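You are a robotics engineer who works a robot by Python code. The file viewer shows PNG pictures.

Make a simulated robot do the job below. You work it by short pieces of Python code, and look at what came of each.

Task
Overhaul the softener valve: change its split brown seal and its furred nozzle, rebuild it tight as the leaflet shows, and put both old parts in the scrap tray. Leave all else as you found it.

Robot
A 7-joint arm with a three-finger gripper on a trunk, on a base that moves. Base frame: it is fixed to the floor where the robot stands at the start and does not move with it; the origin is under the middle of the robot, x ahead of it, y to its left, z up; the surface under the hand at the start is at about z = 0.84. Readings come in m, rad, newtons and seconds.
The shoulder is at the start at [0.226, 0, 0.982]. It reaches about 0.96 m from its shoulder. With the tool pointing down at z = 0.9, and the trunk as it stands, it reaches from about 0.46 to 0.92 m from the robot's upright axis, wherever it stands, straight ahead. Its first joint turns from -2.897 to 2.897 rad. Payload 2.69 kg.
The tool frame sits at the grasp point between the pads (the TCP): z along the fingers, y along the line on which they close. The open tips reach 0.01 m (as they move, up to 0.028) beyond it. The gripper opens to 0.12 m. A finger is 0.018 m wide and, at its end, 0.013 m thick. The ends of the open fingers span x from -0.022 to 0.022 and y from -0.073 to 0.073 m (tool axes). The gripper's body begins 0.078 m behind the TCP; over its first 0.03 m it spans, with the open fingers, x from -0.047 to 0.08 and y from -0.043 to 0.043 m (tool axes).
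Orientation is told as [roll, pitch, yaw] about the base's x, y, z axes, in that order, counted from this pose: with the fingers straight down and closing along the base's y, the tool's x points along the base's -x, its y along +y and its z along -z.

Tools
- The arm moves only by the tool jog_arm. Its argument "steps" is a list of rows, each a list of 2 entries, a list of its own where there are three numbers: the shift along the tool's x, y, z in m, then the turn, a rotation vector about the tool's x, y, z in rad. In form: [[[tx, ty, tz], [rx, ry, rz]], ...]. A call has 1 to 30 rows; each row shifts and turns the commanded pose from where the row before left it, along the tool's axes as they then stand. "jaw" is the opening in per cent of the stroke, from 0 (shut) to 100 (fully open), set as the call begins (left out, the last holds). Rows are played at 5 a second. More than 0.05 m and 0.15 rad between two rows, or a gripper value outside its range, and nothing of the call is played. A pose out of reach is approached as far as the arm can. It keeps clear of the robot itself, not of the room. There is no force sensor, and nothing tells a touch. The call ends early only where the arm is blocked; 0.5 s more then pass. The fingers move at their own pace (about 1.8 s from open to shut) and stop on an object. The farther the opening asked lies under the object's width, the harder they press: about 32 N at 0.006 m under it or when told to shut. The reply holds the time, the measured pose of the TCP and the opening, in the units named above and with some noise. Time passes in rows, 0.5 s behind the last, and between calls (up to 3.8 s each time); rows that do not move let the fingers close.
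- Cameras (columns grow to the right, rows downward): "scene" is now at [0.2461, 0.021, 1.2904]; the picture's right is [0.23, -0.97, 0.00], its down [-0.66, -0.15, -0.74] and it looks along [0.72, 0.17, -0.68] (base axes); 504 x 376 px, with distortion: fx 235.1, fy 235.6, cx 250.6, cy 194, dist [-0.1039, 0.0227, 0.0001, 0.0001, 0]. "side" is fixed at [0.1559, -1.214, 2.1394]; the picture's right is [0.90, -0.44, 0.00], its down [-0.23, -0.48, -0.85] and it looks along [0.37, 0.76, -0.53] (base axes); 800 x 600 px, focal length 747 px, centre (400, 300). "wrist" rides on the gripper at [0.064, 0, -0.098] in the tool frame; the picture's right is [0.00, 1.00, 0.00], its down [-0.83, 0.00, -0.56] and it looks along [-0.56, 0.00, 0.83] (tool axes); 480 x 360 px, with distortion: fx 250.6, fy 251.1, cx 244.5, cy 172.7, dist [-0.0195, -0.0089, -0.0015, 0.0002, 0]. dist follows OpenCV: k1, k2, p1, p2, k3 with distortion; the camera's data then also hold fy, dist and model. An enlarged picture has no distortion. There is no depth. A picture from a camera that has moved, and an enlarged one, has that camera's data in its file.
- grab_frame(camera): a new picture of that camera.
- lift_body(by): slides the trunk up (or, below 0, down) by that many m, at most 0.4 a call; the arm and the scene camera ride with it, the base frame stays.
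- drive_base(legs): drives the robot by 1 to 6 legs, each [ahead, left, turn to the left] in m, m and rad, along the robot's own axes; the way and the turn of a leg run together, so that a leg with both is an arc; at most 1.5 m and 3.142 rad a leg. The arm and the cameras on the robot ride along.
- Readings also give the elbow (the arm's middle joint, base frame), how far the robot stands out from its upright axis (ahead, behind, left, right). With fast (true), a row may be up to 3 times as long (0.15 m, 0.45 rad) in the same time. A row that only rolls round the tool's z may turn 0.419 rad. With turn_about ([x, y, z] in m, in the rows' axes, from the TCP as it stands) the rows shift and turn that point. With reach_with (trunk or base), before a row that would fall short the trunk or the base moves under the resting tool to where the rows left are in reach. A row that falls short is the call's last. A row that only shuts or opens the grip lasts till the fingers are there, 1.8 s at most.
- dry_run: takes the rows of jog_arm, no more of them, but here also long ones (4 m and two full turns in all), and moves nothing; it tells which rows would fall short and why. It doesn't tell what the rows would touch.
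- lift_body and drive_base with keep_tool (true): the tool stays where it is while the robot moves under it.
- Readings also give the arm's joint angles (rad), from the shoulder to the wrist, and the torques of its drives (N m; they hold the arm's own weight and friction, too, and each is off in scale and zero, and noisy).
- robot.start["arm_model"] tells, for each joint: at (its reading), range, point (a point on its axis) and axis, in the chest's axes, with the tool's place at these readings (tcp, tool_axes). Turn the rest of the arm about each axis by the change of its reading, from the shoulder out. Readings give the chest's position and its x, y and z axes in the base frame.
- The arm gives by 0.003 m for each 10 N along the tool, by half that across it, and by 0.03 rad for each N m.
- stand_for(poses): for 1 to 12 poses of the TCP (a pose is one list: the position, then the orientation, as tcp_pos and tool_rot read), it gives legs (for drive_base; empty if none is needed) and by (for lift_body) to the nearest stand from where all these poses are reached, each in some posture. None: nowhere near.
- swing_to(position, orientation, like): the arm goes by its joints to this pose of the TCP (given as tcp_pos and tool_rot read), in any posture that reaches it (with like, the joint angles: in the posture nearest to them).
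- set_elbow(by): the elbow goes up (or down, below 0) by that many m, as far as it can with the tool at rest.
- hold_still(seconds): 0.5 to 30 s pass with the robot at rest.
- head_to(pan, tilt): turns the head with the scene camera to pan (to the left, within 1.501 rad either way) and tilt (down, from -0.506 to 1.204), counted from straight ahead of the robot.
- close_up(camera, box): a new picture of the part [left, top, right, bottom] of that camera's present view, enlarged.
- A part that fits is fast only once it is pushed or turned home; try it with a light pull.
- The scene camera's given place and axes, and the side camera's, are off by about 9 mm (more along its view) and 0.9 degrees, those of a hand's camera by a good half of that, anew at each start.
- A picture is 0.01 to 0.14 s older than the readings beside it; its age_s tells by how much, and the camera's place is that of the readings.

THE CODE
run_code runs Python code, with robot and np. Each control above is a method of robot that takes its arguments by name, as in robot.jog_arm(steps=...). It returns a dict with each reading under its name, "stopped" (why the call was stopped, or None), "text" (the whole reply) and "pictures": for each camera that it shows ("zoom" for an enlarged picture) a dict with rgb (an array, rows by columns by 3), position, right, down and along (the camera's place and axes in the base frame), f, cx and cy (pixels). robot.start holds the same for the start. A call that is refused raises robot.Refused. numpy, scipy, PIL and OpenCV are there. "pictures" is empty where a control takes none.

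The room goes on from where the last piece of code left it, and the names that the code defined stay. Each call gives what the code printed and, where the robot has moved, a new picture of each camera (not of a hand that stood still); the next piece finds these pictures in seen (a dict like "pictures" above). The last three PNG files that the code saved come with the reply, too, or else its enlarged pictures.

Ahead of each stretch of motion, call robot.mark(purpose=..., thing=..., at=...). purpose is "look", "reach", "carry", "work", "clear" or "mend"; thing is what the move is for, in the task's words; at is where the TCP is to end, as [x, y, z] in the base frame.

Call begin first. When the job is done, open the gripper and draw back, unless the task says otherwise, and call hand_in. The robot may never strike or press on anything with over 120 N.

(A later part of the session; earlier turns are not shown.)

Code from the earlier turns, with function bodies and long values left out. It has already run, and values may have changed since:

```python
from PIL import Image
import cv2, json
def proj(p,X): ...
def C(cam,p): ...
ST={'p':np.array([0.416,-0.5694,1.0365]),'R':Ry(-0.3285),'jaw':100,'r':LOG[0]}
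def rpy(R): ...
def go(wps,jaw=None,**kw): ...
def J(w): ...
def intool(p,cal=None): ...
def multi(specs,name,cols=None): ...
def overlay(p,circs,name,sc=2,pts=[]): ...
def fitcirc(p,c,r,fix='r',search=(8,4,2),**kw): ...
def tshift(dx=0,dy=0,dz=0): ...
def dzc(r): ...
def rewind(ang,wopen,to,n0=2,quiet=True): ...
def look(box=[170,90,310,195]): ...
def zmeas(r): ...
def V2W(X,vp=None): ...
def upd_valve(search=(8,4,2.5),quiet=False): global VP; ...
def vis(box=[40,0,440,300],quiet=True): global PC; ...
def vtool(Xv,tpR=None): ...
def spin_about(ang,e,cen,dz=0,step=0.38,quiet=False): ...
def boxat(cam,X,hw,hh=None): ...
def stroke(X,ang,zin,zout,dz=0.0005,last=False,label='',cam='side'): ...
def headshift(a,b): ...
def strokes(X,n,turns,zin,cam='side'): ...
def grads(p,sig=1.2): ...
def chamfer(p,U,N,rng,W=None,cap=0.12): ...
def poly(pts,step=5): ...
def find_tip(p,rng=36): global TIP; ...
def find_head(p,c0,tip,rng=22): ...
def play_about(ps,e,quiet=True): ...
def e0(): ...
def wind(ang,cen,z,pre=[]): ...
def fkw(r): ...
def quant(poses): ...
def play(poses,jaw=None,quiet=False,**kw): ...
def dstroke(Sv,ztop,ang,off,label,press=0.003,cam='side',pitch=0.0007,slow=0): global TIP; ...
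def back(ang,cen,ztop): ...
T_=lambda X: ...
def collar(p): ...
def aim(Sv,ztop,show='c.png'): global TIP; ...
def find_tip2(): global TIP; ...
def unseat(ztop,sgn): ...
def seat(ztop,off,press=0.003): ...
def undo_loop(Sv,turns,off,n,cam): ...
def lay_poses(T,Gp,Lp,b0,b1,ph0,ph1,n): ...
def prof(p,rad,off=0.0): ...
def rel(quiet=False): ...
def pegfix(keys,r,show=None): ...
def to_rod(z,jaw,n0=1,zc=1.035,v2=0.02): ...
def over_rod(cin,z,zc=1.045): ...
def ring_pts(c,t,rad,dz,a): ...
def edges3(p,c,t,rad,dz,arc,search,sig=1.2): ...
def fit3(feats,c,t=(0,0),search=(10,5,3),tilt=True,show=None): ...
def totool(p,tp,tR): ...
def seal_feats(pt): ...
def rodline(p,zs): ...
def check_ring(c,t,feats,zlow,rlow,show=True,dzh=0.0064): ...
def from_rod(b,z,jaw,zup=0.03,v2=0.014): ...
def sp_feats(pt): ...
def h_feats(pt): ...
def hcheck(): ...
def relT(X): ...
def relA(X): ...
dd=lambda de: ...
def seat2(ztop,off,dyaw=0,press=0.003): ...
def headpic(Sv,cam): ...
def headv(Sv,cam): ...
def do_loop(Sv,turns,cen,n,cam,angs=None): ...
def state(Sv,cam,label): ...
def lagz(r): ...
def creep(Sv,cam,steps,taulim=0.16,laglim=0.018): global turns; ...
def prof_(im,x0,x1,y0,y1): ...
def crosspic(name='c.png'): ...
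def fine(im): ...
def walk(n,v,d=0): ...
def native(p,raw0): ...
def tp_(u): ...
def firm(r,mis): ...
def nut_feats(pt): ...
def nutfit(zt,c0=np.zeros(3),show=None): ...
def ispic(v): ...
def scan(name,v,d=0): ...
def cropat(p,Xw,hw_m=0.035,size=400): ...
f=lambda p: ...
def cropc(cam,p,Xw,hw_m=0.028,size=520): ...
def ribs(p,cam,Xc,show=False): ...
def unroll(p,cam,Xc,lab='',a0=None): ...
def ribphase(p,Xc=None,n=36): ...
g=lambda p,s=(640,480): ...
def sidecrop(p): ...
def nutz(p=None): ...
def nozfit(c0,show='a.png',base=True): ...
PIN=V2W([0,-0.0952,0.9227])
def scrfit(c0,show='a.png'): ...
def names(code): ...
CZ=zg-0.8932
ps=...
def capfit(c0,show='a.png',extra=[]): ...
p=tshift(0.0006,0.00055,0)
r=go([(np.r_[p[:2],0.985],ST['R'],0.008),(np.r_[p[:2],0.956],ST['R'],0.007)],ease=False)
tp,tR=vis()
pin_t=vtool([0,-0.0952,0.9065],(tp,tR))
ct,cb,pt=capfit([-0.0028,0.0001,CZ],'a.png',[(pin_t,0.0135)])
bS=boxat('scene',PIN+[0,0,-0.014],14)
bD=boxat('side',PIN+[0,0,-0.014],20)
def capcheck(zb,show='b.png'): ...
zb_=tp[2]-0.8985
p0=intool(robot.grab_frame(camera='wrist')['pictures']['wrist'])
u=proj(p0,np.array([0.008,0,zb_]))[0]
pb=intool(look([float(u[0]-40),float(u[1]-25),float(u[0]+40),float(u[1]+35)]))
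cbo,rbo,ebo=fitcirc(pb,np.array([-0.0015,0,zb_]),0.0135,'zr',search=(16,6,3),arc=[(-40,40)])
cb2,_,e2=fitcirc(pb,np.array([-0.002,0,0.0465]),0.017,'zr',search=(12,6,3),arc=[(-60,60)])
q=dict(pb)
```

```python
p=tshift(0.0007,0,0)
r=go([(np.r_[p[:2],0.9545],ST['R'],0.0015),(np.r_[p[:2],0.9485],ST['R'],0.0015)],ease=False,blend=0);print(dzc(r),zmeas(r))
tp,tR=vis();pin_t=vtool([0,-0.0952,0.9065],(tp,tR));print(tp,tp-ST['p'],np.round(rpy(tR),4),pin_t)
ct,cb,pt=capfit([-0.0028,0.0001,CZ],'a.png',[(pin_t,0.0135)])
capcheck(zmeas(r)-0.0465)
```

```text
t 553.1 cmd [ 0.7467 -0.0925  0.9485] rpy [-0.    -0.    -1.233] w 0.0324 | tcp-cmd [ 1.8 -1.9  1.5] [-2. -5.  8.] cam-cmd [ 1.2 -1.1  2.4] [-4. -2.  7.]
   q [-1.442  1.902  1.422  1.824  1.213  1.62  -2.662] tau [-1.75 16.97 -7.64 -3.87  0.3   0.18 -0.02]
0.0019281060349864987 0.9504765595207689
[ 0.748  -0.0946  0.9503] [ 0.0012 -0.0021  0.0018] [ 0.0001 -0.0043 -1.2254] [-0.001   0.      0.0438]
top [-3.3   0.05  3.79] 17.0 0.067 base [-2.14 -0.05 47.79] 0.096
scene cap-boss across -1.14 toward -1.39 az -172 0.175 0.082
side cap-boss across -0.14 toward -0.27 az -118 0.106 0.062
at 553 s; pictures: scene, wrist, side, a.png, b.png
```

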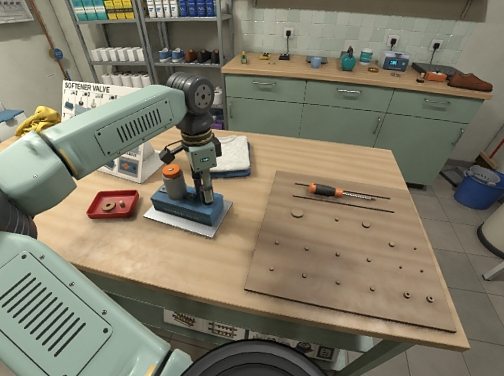

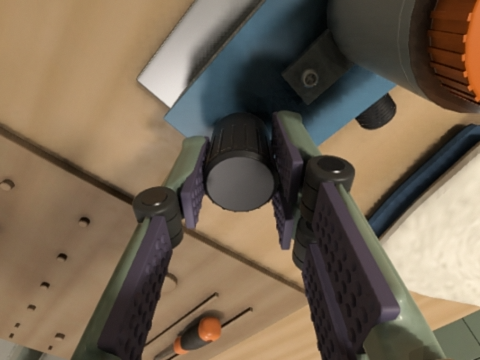

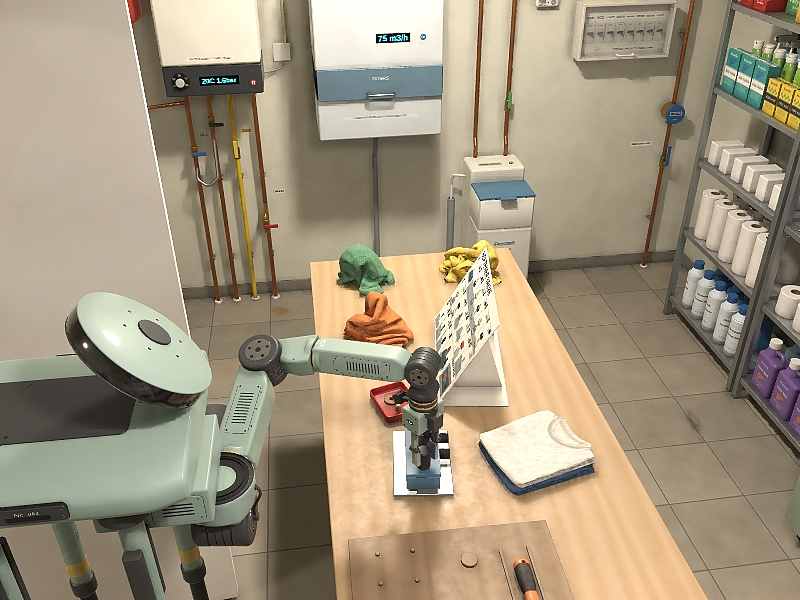

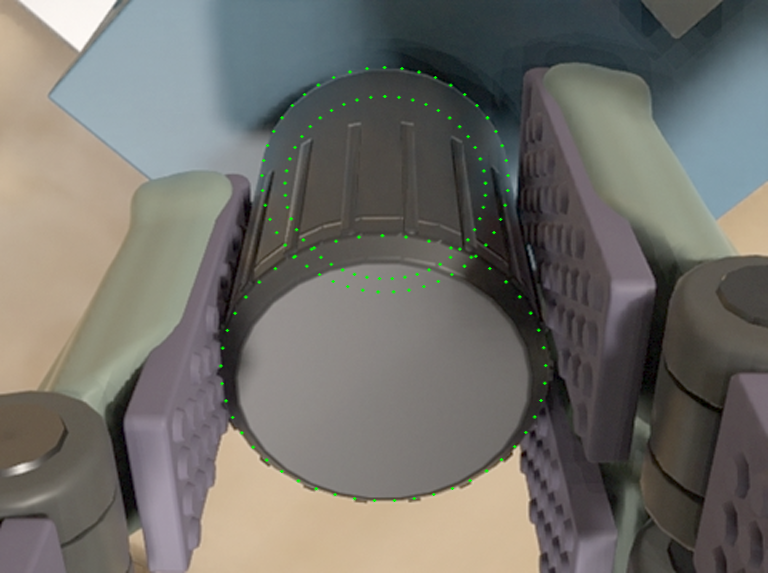

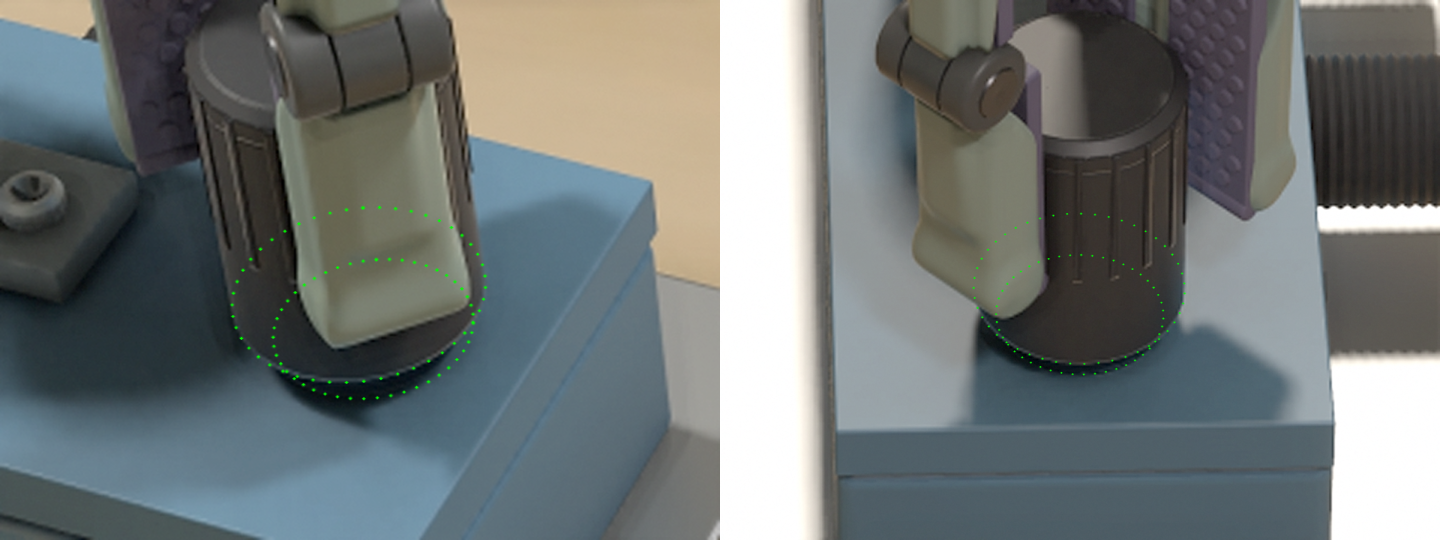

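```python
upd_valve();PIN=V2W([0,-0.0952,0.9227]);print(PIN)
robot.mark(purpose='work',thing='black cap',at=[0.747,-0.096,0.945])
eC=np.array([-0.0023,-0.0003]);cen=np.array([0.7471,-0.0958])
def capstate(r,show=True):
    tp,tR=vis();print('z',round(zmeas(r),4),'vis',round(tp[2],4),'dz',round(dzc(r)*1000,1),'lag',round(lagz(r),3),'pin in tool',np.round(vtool([0,-0.0952,0.93],(tp,tR))*1000,1))
    ct,cb,pt=capfit([-0.0028,0.0001,zmeas(r)-0.9475 if False else CZ],'a.png' if show else None);upd_valve()
    if show: multi([('scene',bS,1.4),('side',bD,0.9)],'b.png')
    return ct,cb
r=spin_about(-2.0,eC,cen,dz=-0.0012,step=0.34)
ct,cb=capstate(r)
```

```text
valve [ 0.7891 -0.0099 -0.4389] moved [ 0.  -0.2  2.9] 125 0.27
[ 0.7486 -0.0961  0.9227]
t 554.8 cmd [ 0.7494 -0.0964  0.9473] rpy [0.   0.   3.05] w 0.0324 | tcp-cmd [0.6 1.4 2.5] [-2.  4. 11.] cam-cmd [1.6 0.7 3.1] [-3.  4.  8.]
   q [-1.414  1.817  1.363  1.813  1.276  1.709 -0.691] tau [-0.03 15.9  -7.39 -2.31 -0.15 -0.8   0.  ]
z 0.9501 vis 0.9499 dz 2.8 lag 0.009 pin in tool [-1.2  0.4 19.9]
top [-3.25  0.11  3.79] 17.0 0.07 base [-2.49  0.02 47.79] 0.208
valve [ 0.7895 -0.009  -0.4384] moved [0.4 0.9 0.4] 105 0.26
at 555 s; pictures: scene, wrist, side, a.png, b.png
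```

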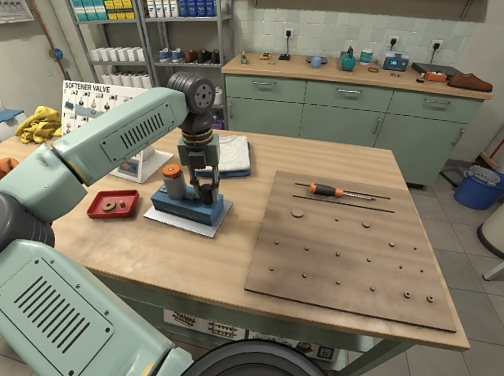

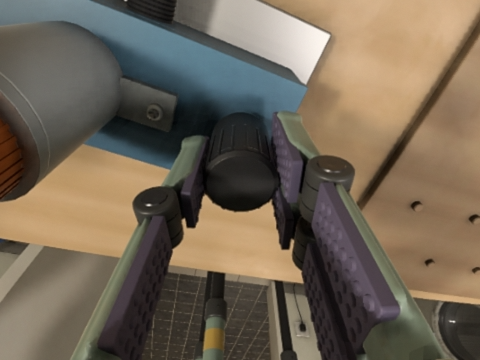

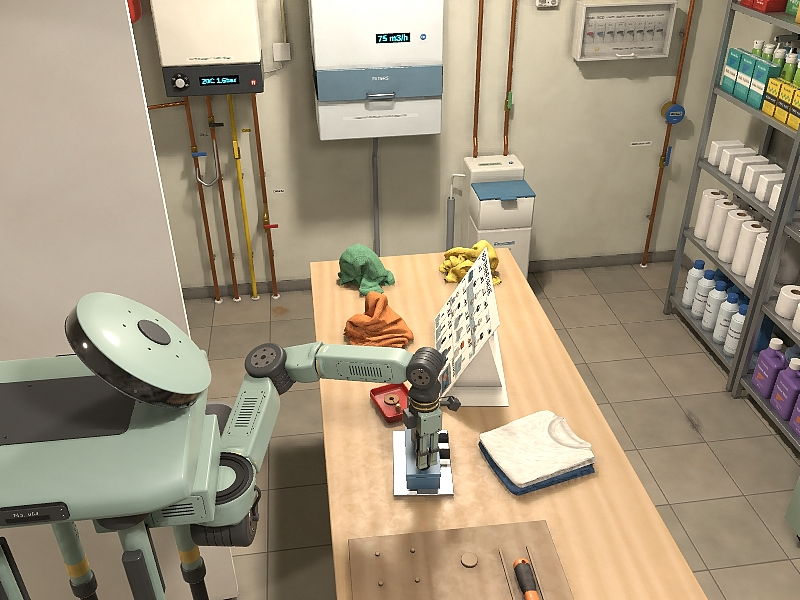

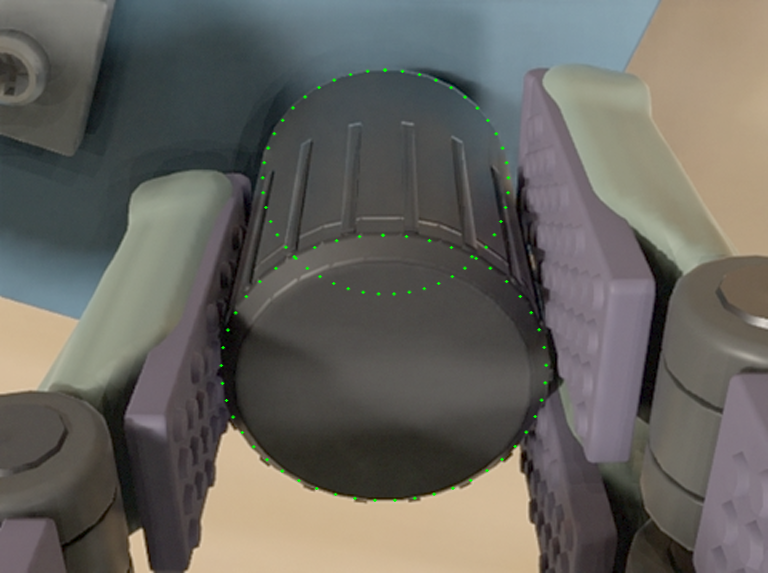

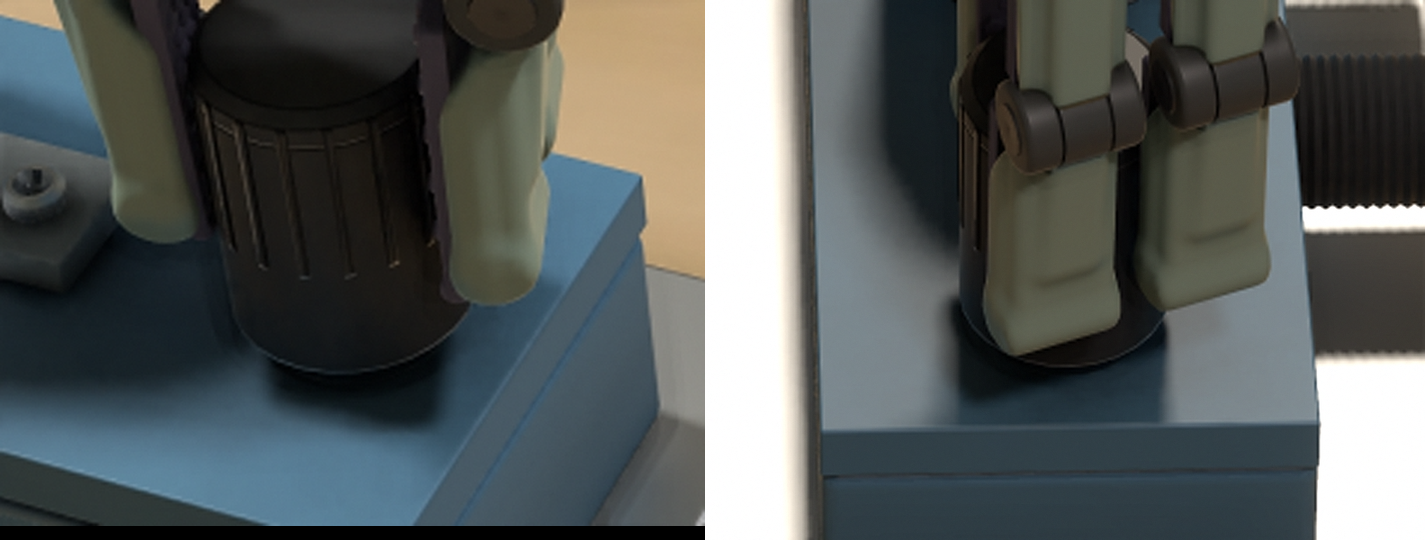

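```python
eC=np.array([-0.0014,0.0]);cen=np.array([0.7474,-0.0952])
r=spin_about(-3.4,eC,cen,dz=-0.0003,step=0.38);TOT=5.4
ct,cb=capstate(r)
```

```text
t 556.9 cmd [ 0.746  -0.0948  0.9471] rpy [-0.   -0.   -0.35] w 0.0324 | tcp-cmd [2.6 1.3 1.8] [ 3. -2.  6.] cam-cmd [1.6 0.7 1.5] [ 2. -1.  6.]
   q [-1.401  1.742  1.304  1.822  1.335  1.784  2.688] tau [-1.28 16.83 -7.35 -2.45  0.76 -0.45 -0.07]
vis [-0.4 -0.3  0.2 -0.1  0.1  0.2] 37 0.37
z 0.9488 vis 0.9488 dz 1.6 lag 0.006 pin in tool [-2.  -0.2 18.8]
top [-3.22  0.04  3.79] 17.0 0.108 base [-2.21 -0.05 47.79] 0.053
valve [ 0.7893 -0.0095 -0.4389] moved [-0.2 -0.5 -0.5] 143 0.44
at 557 s; pictures: scene, wrist, side, a.png, b.png
```

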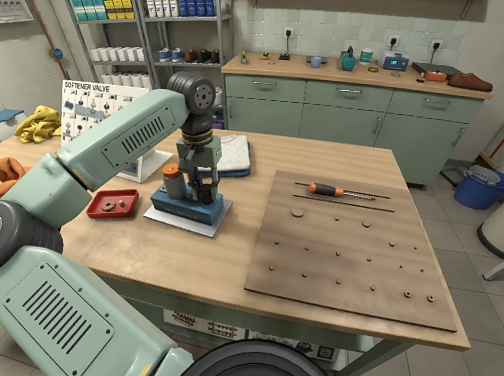

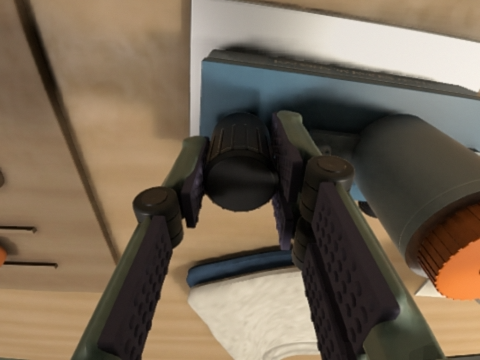

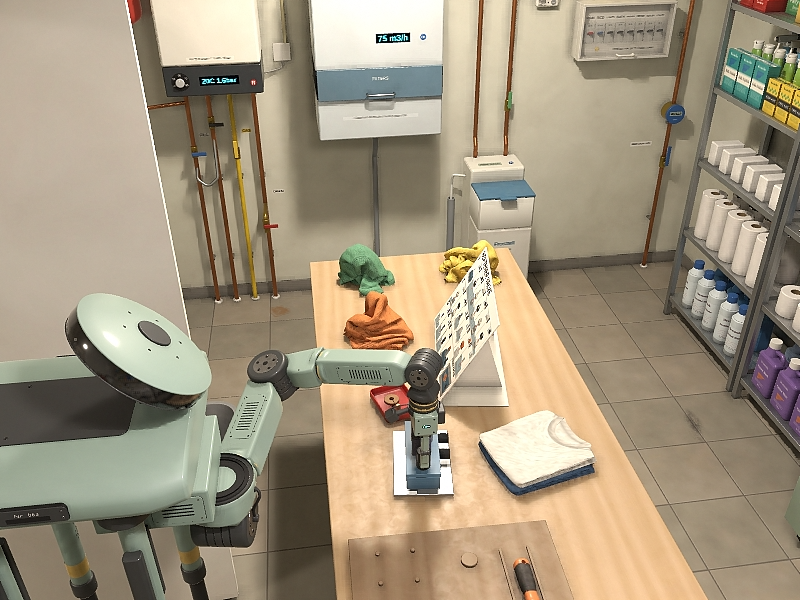

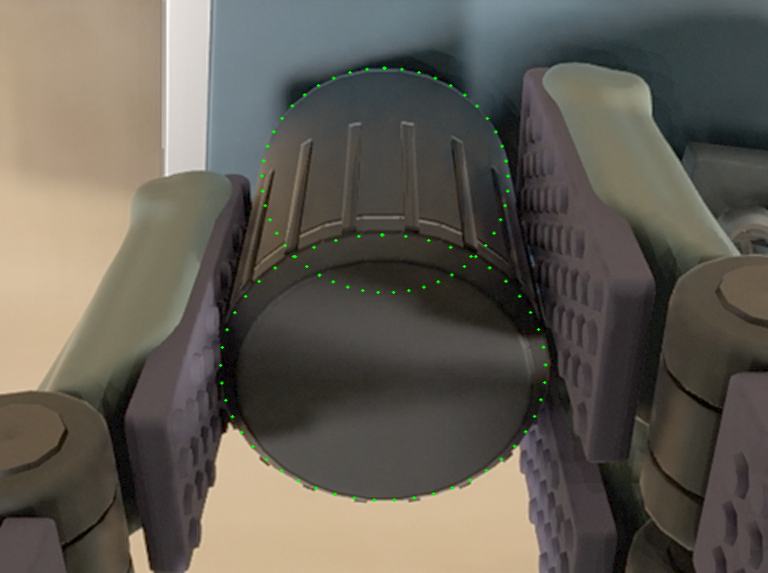

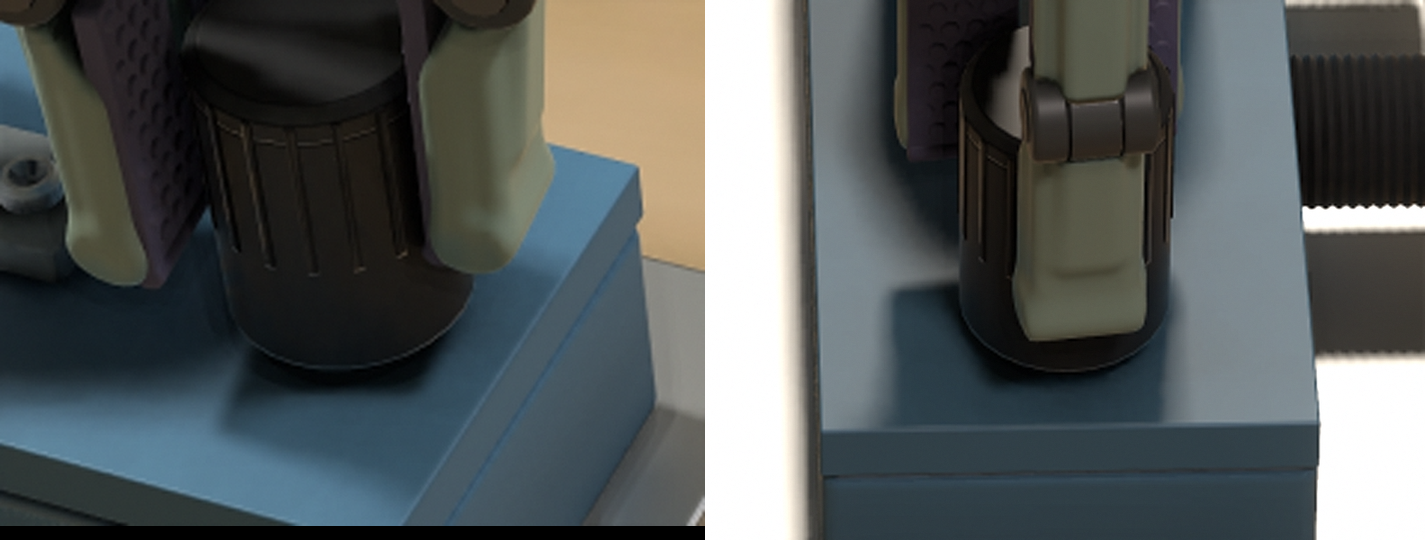

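```python
r=rewind(5.4,0.046,[0.7472,-0.0953,0.9472],n0=2,quiet=False)
CZ=zmeas(r)-0.9470;ct,cb,pt=capfit([-0.001,0.0003,CZ],'a.png');tp,tR=vis();print(np.round(vtool([0,-0.0952,0.93],(tp,tR))*1000,1))
multi([('scene',bS,1.4),('side',bD,0.9)],'b.png');
```

```text
t 560.6 cmd [ 0.7473 -0.0952  0.9471] rpy [-0.    -0.    -1.233] w 0.0463 | tcp-cmd [2.1 0.8 0.5] [ 4. -5.  6.] cam-cmd [ 1.   0.6 -1.4] [-0. -2.  6.]
   q [-1.44   1.937  1.456  1.826  1.192  1.583 -2.651] tau [-0.06 17.55 -8.56 -3.47 -0.32 -0.04 -0.06]
top [-1.3  -0.19  1.68] 17.0 0.071 base [-0.52 -0.24 45.68] 0.05
[ 1.8 -0.5 15.3]
at 561 s; pictures: scene, wrist, side, a.png, b.png
```

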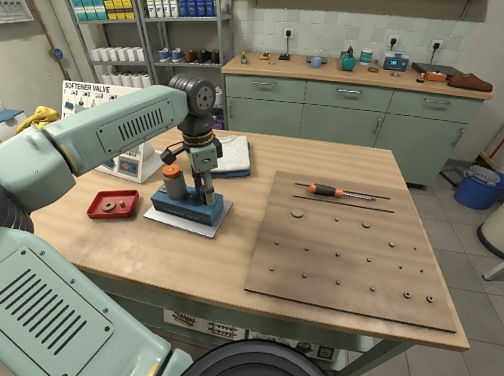

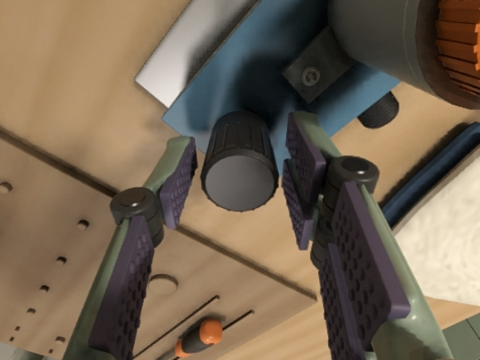

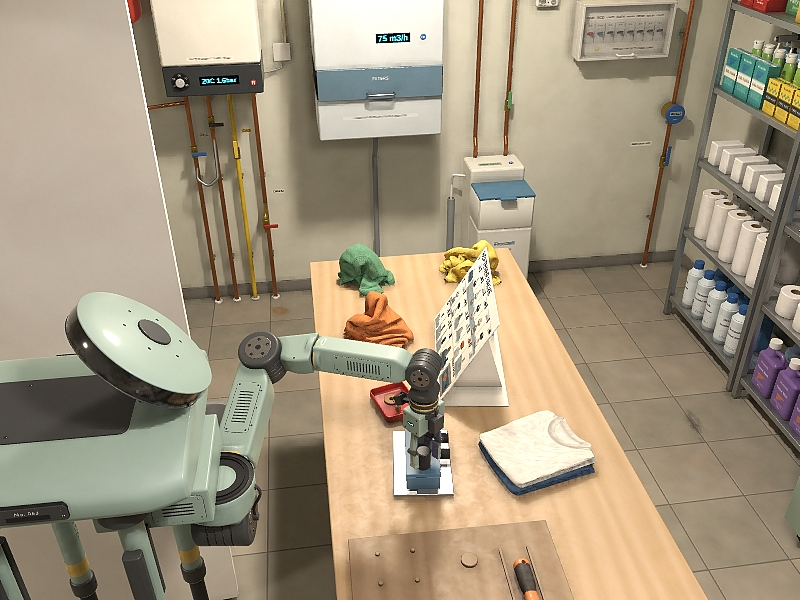

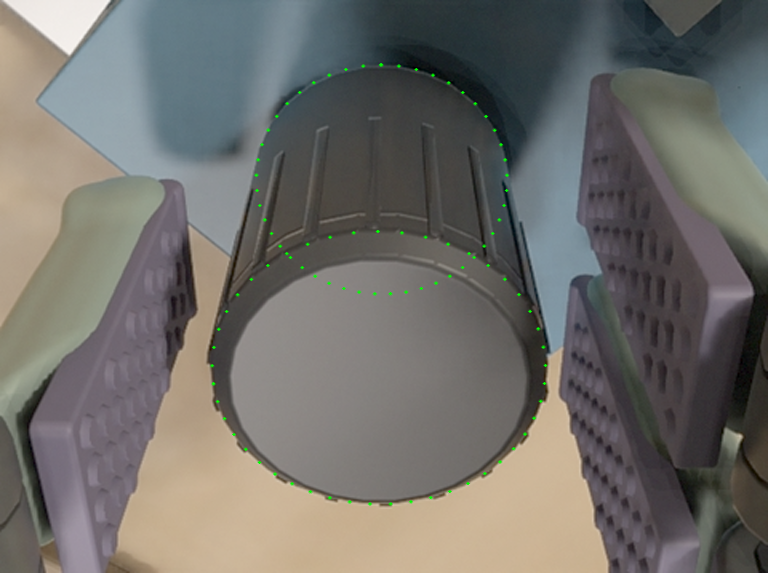

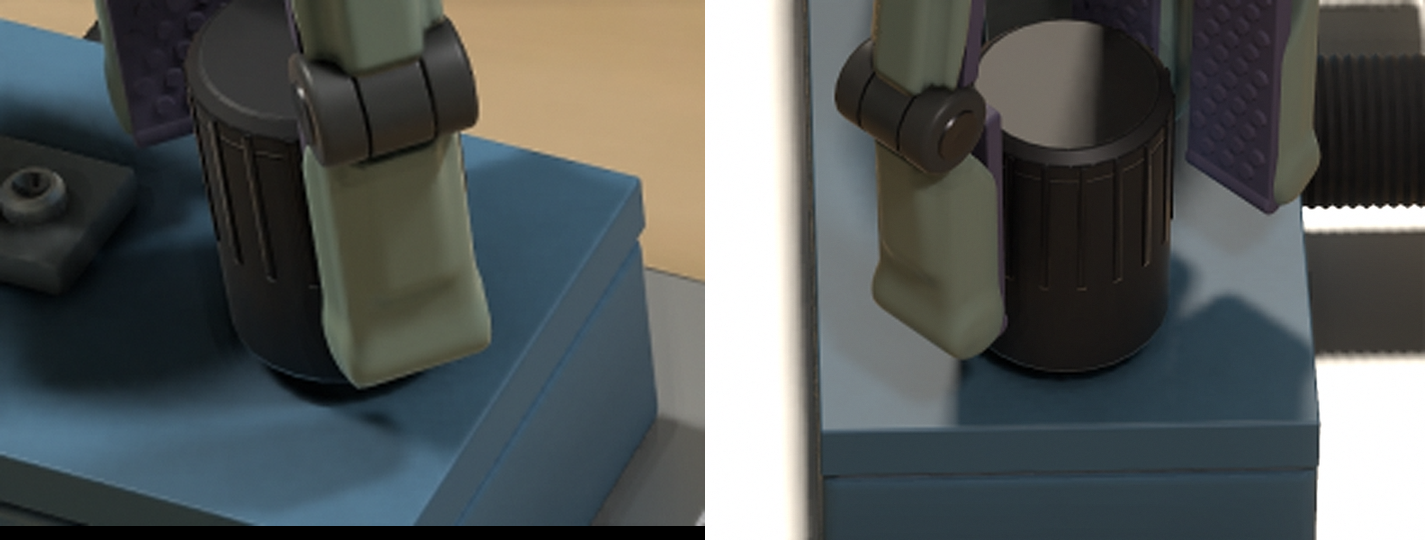

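```python
p=tshift(0.0001,-0.0003,0)
r=play([(p,ST['R'])]*2,jaw=J(0.024),quiet=True)
eC=np.array([0.0002,0.0]);cen=np.array([0.7471,-0.0954])
r=spin_about(-5.4,eC,cen,dz=-0.0019,step=0.39);TOT+=5.4
ct,cb=capstate(r)
```

```text
t 565.0 cmd [ 0.7473 -0.0954  0.9453] rpy [-0.   -0.   -0.35] w 0.0327 | tcp-cmd [ 0.8 -0.3  0.3] [-0. -1.  8.] cam-cmd [ 2.5 -0.1  0.7] [ 0. -0.  8.]
   q [-1.41   1.782  1.34   1.824  1.307  1.737  2.697] tau [-0.17 17.42 -8.84 -2.43 -0.22 -0.28 -0.08]
z 0.9458 vis 0.9454 dz 0.5 lag 0.008 pin in tool [-0.  -0.3 15.4]
top [-1.36  0.21  1.68] 17.0 0.153 base [-0.76  0.12 45.68] 0.05
valve [ 0.7892 -0.0098 -0.439 ] moved [-0.1 -0.3 -0. ] 142 0.47
at 565 s; pictures: scene, wrist, side, a.png, b.png
```

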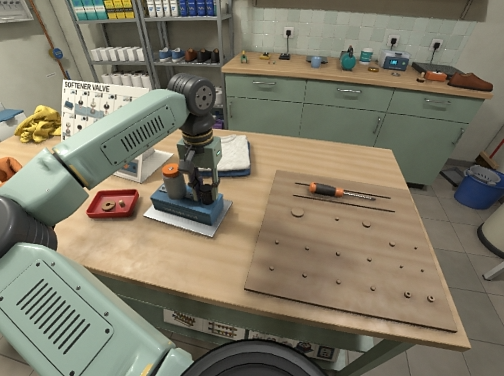

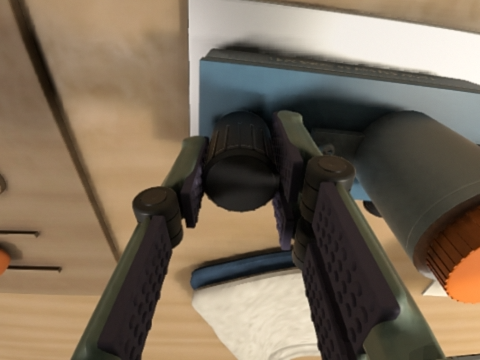

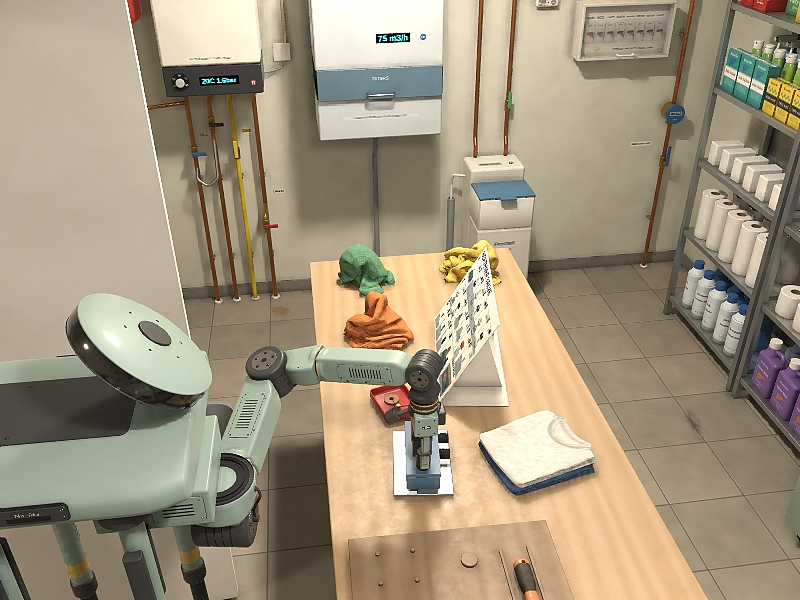

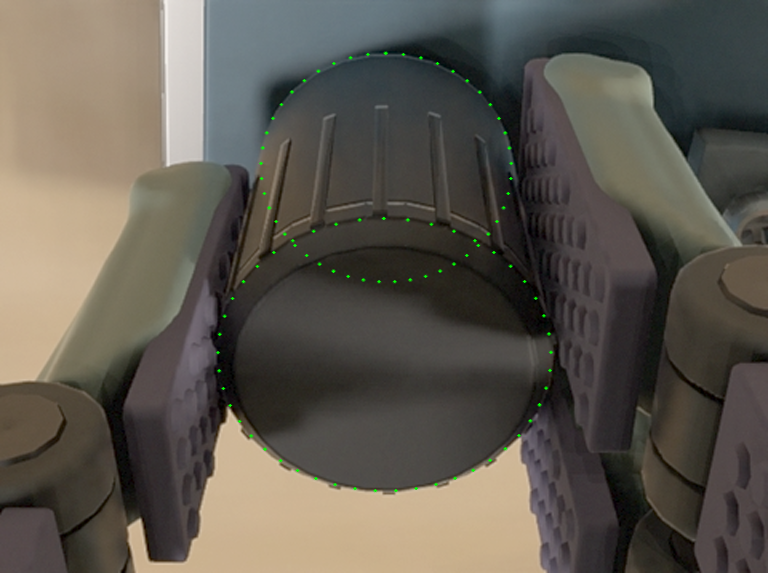

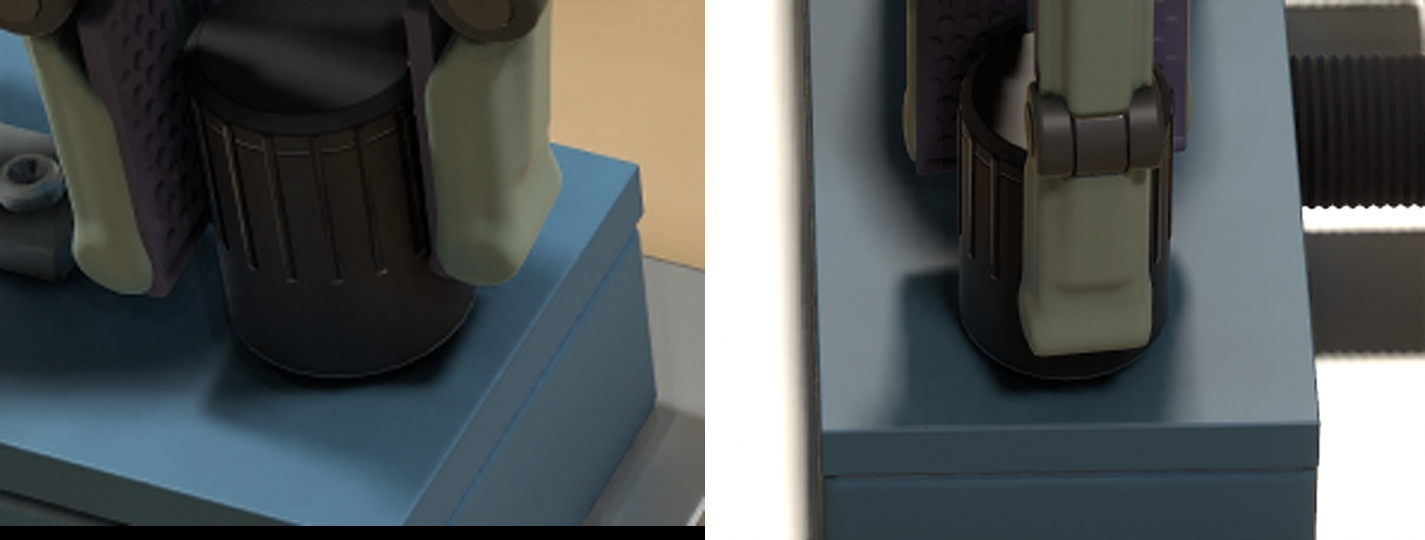

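```python
r=rewind(5.4,0.046,[0.7470,-0.0954,0.9455],n0=2)
r=play([(ST['p'].copy(),ST['R'])]*1,jaw=J(0.024),quiet=True)
r=spin_about(-4.3,eC,cen,dz=-0.0015,step=0.39);TOT+=4.3
if r['joint torques'][6]<0.25:
    r=spin_about(-1.1,eC,cen,dz=-0.0003,step=0.28);TOT+=1.1
print(TOT);ct,cb=capstate(r)
```

```text
t 573.2 cmd [ 0.7471 -0.0953  0.9441] rpy [-0.    0.    0.75] w 0.0325 | tcp-cmd [2.6 0.4 1.4] [-4. -5.  4.] cam-cmd [ 2.3 -0.5  0.8] [-4. -7.  4.]
   q [-1.419  1.791  1.358  1.831  1.302  1.71   1.604] tau [-0.2  18.46 -9.65 -2.91 -0.29  0.03 -0.02]
t 574.4 cmd [ 0.7472 -0.0954  0.9439] rpy [-0.   -0.   -0.35] w 0.0325 | tcp-cmd [2.1 0.2 1.2] [-6.  2. -1.] cam-cmd [0.5 0.7 0.4] [-7. -0.  1.]
   q [-1.407  1.747  1.325  1.826  1.328  1.758  2.697] tau [-1.09 17.9  -9.27 -2.97  0.24  0.06  0.  ]
16.200000000000003
z 0.9447 vis 0.9444 dz 0.8 lag -0.0 pin in tool [-0.6  0.3 14.4]
top [-0.82  0.39  1.68] 17.0 0.08 base [-0.59  0.69 45.68] 0.045
valve [ 0.7894 -0.0093 -0.439 ] moved [ 0.2  0.4 -0. ] 134 0.47
at 574 s; pictures: scene, wrist, side, a.png, b.png
```

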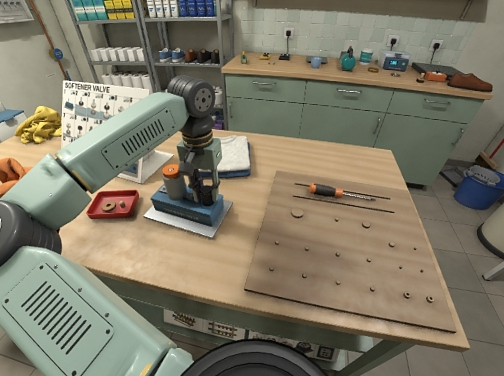

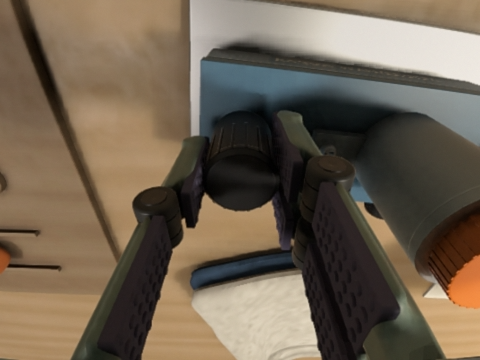

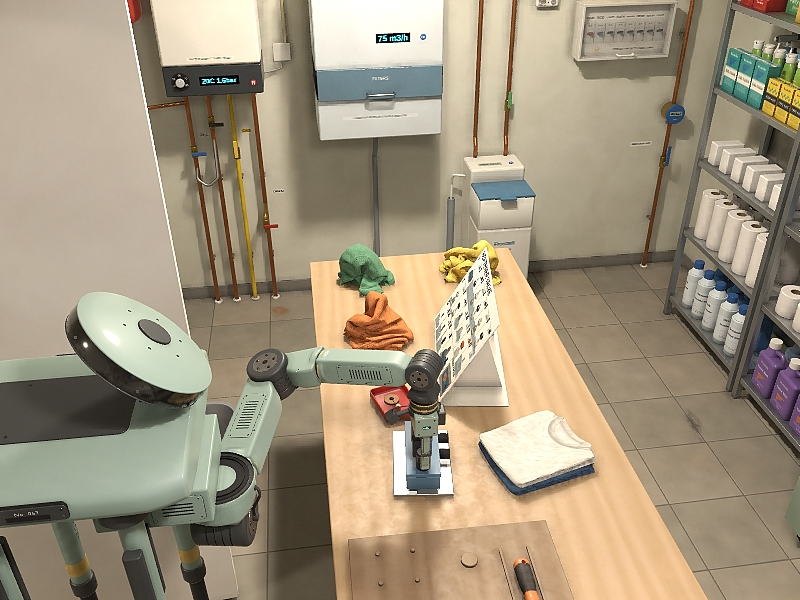

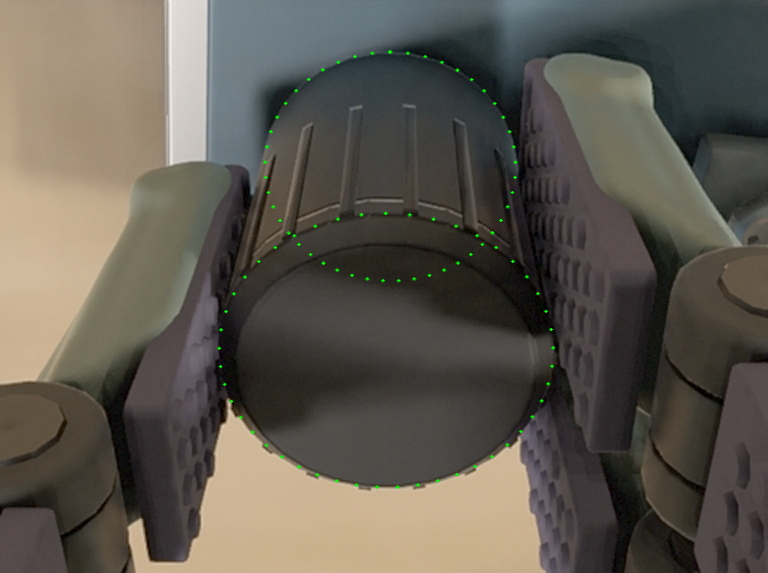

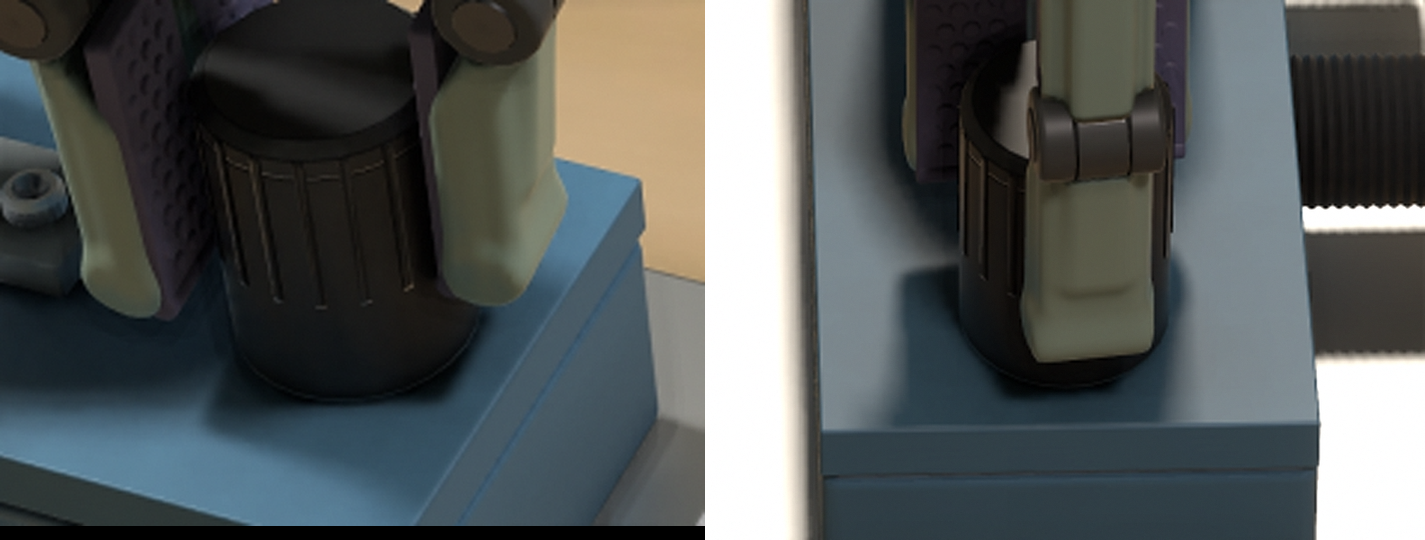

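```python
r=rewind(4.5,0.046,[0.7470,-0.0954,0.9440],n0=2)
r=play([(ST['p'].copy(),ST['R'])]*1,jaw=J(0.024),quiet=True)
r=spin_about(-2.0,eC,cen,dz=-0.0007,step=0.34);TOT+=2.0
for k in range(4):
    if r['joint torques'][6]>0.3 or lagz(r)>0.03: break
    r=spin_about(-0.3,eC,cen,dz=-0.0001,step=0.15);TOT+=0.3
print(TOT);ct,cb=capstate(r)
```

```text
t 580.2 cmd [ 0.7469 -0.0953  0.9433] rpy [0.   0.   2.15] w 0.0325 | tcp-cmd [1.3 1.  0.6] [ 4. -3.  2.] cam-cmd [2.5 1.5 1.6] [ 4. -5.  3.]
   q [-1.412  1.772  1.34   1.831  1.319  1.735  0.199] tau [ 0.58 17.11 -9.41 -1.88 -0.86 -0.6   0.02]
t 581.0 cmd [ 0.7471 -0.0952  0.9433] rpy [0.   0.   1.85] w 0.0325 | tcp-cmd [1.3 0.8 0.5] [ 2. -5.  4.] cam-cmd [2.  1.3 0.2] [ 4. -3.  3.]
   q [-1.417  1.791  1.356  1.833  1.306  1.714  0.503] tau [ 1.12 17.1  -9.59 -2.34 -0.8  -0.31  0.07]
t 581.7 cmd [ 0.7471 -0.0952  0.9433] rpy [-0.    0.    1.55] w 0.0325 | tcp-cmd [1.5 0.6 0.4] [ 2. -3. 12.] cam-cmd [3.1 0.1 0.5] [ 3. -4. 12.]
   q [-1.41   1.766  1.34   1.831  1.323  1.737  0.789] tau [ 1.01 17.1  -9.25 -1.05 -0.84 -0.57  0.27]
t 582.7 cmd [ 0.7471 -0.0952  0.9433] rpy [-0.    0.    1.25] w 0.0325 | tcp-cmd [ 0.6 -0.7  0.5] [-9. -4. 14.] cam-cmd [ 3.  -0.9  0. ] [-7. -6. 15.]
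   q [-1.421  1.799  1.358  1.831  1.29   1.703  1.096] tau [-1.32 17.4  -9.01 -2.77  0.14  0.68  0.31]
19.100000000000005
z 0.9436 vis 0.9433 dz 0.2 lag 0.014 pin in tool [-1.2 -0.1 13.3]
top [-0.59  0.18  1.68] 17.0 0.138 base [-2.43  0.32 45.68] 0.043
valve [ 0.789  -0.01   -0.4382] moved [-0.3 -0.6  0.8] 108 0.27
at 583 s; pictures: scene, wrist, side, a.png, b.png
```

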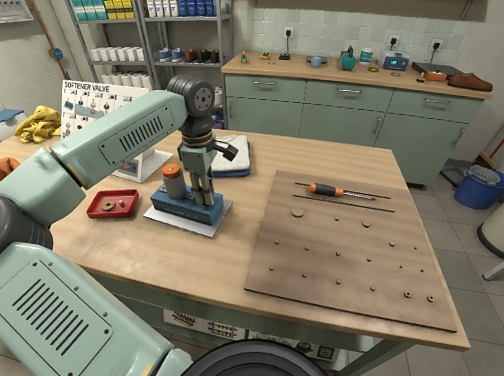

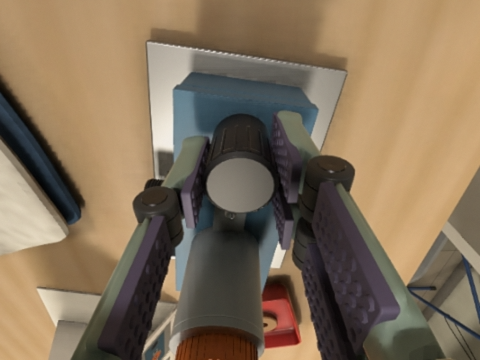

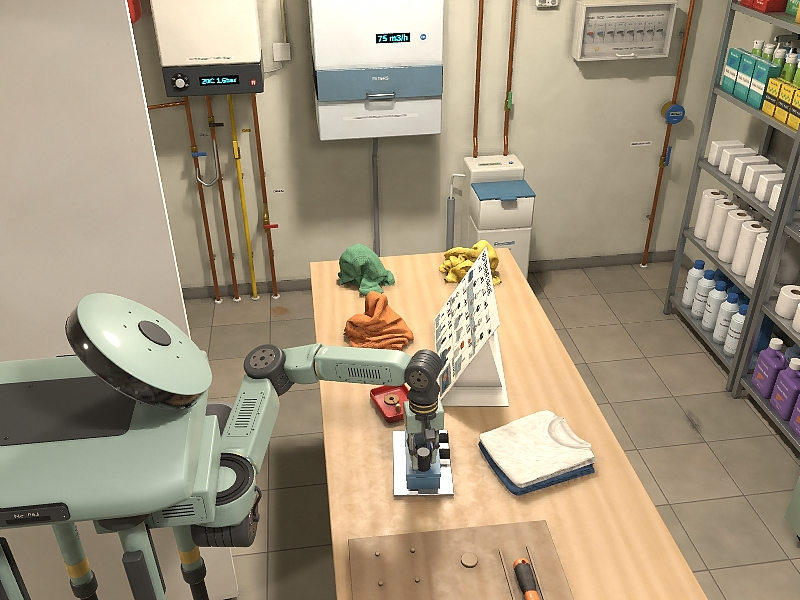

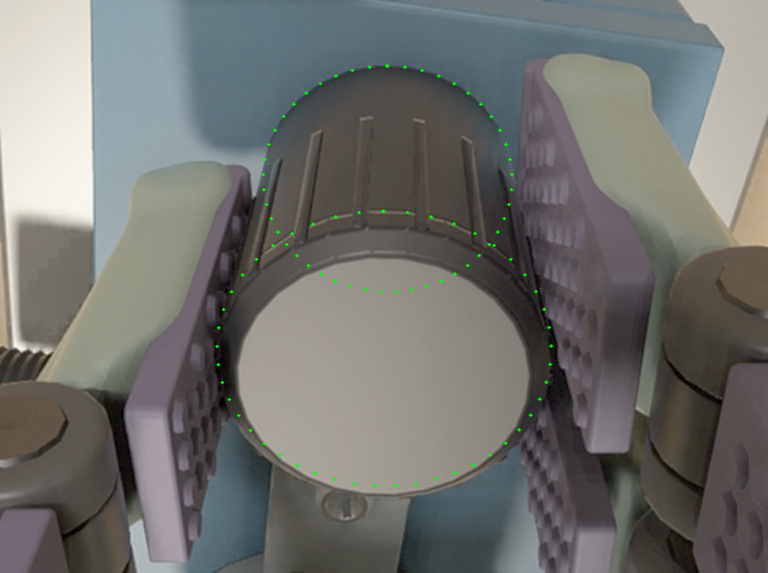

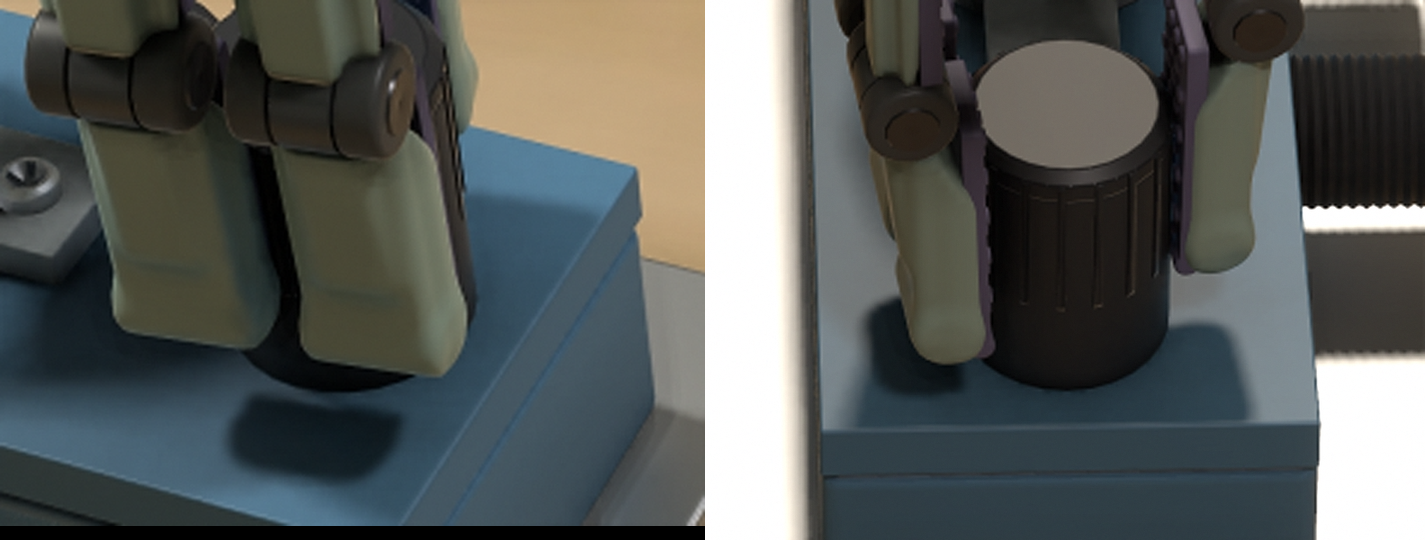

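```python
def capstrip(lab):
    p_=robot.close_up(camera='side',box=bD)['pictures']['zoom'];q=C('side',p_);c=V2W([0,-0.0952,0.9445])
    c1,r1,e1=fitcirc(q,c,0.0148,'z',search=(10,5,3))
    a=np.radians(np.arange(-178,-58,0.1));zs=np.linspace(0.943,0.913,110)
    A,Zz=np.meshgrid(a,zs);Uu=proj(q,np.c_[c1[0]+0.0172*np.cos(A.ravel()),c1[1]+0.0172*np.sin(A.ravel()),Zz.ravel()])
    im=cv2.remap(q['rgb'],Uu[:,0].reshape(A.shape).astype('f4'),Uu[:,1].reshape(A.shape).astype('f4'),cv2.INTER_CUBIC)
    im=np.clip(im*3.0,0,255).astype('u1')
    for k in range(0,1200,100): im[:8,k]=(0,255,0)
    cv2.putText(im,lab,(5,22),cv2.FONT_HERSHEY_SIMPLEX,0.6,(0,255,0),2);print(lab,np.round(c1,4),round(r1,4));return im
CS=[capstrip('0')]
r=spin_about(-0.12,eC,cen,dz=0,step=0.06);TOT+=0.12
CS.append(capstrip('-7deg'));ct,cb=capstate(r)
Image.fromarray(np.vstack(CS)).save('c.png')
```

```text
0 [ 0.7484 -0.0954  0.9445] 0.0146
t 583.4 cmd [ 0.7471 -0.0952  0.9433] rpy [-0.    0.    1.13] w 0.0325 | tcp-cmd [ 0.3 -0.9  0.5] [-7. 10. 21.] cam-cmd [ 2.4 -1.3  0.2] [-6. 10. 19.]
   q [-1.412  1.792  1.354  1.82   1.288  1.723  1.21 ] tau [-1.55 17.58 -8.6  -3.02  0.59  0.58  0.47]
-7deg [ 0.7484 -0.0954  0.9445] 0.0146
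z 0.9437 vis 0.9432 dz 0.3 lag 0.02 pin in tool [-2.  -2.  13.1]
top [-2.4  -0.82  1.68] 17.0 0.121 base [-3.02 -0.24 45.68] 0.043
valve [ 0.789  -0.01   -0.4378] moved [-0.   0.   0.3] 99 0.27
at 583 s; pictures: scene, wrist, side, a.png, b.png, c.png
```

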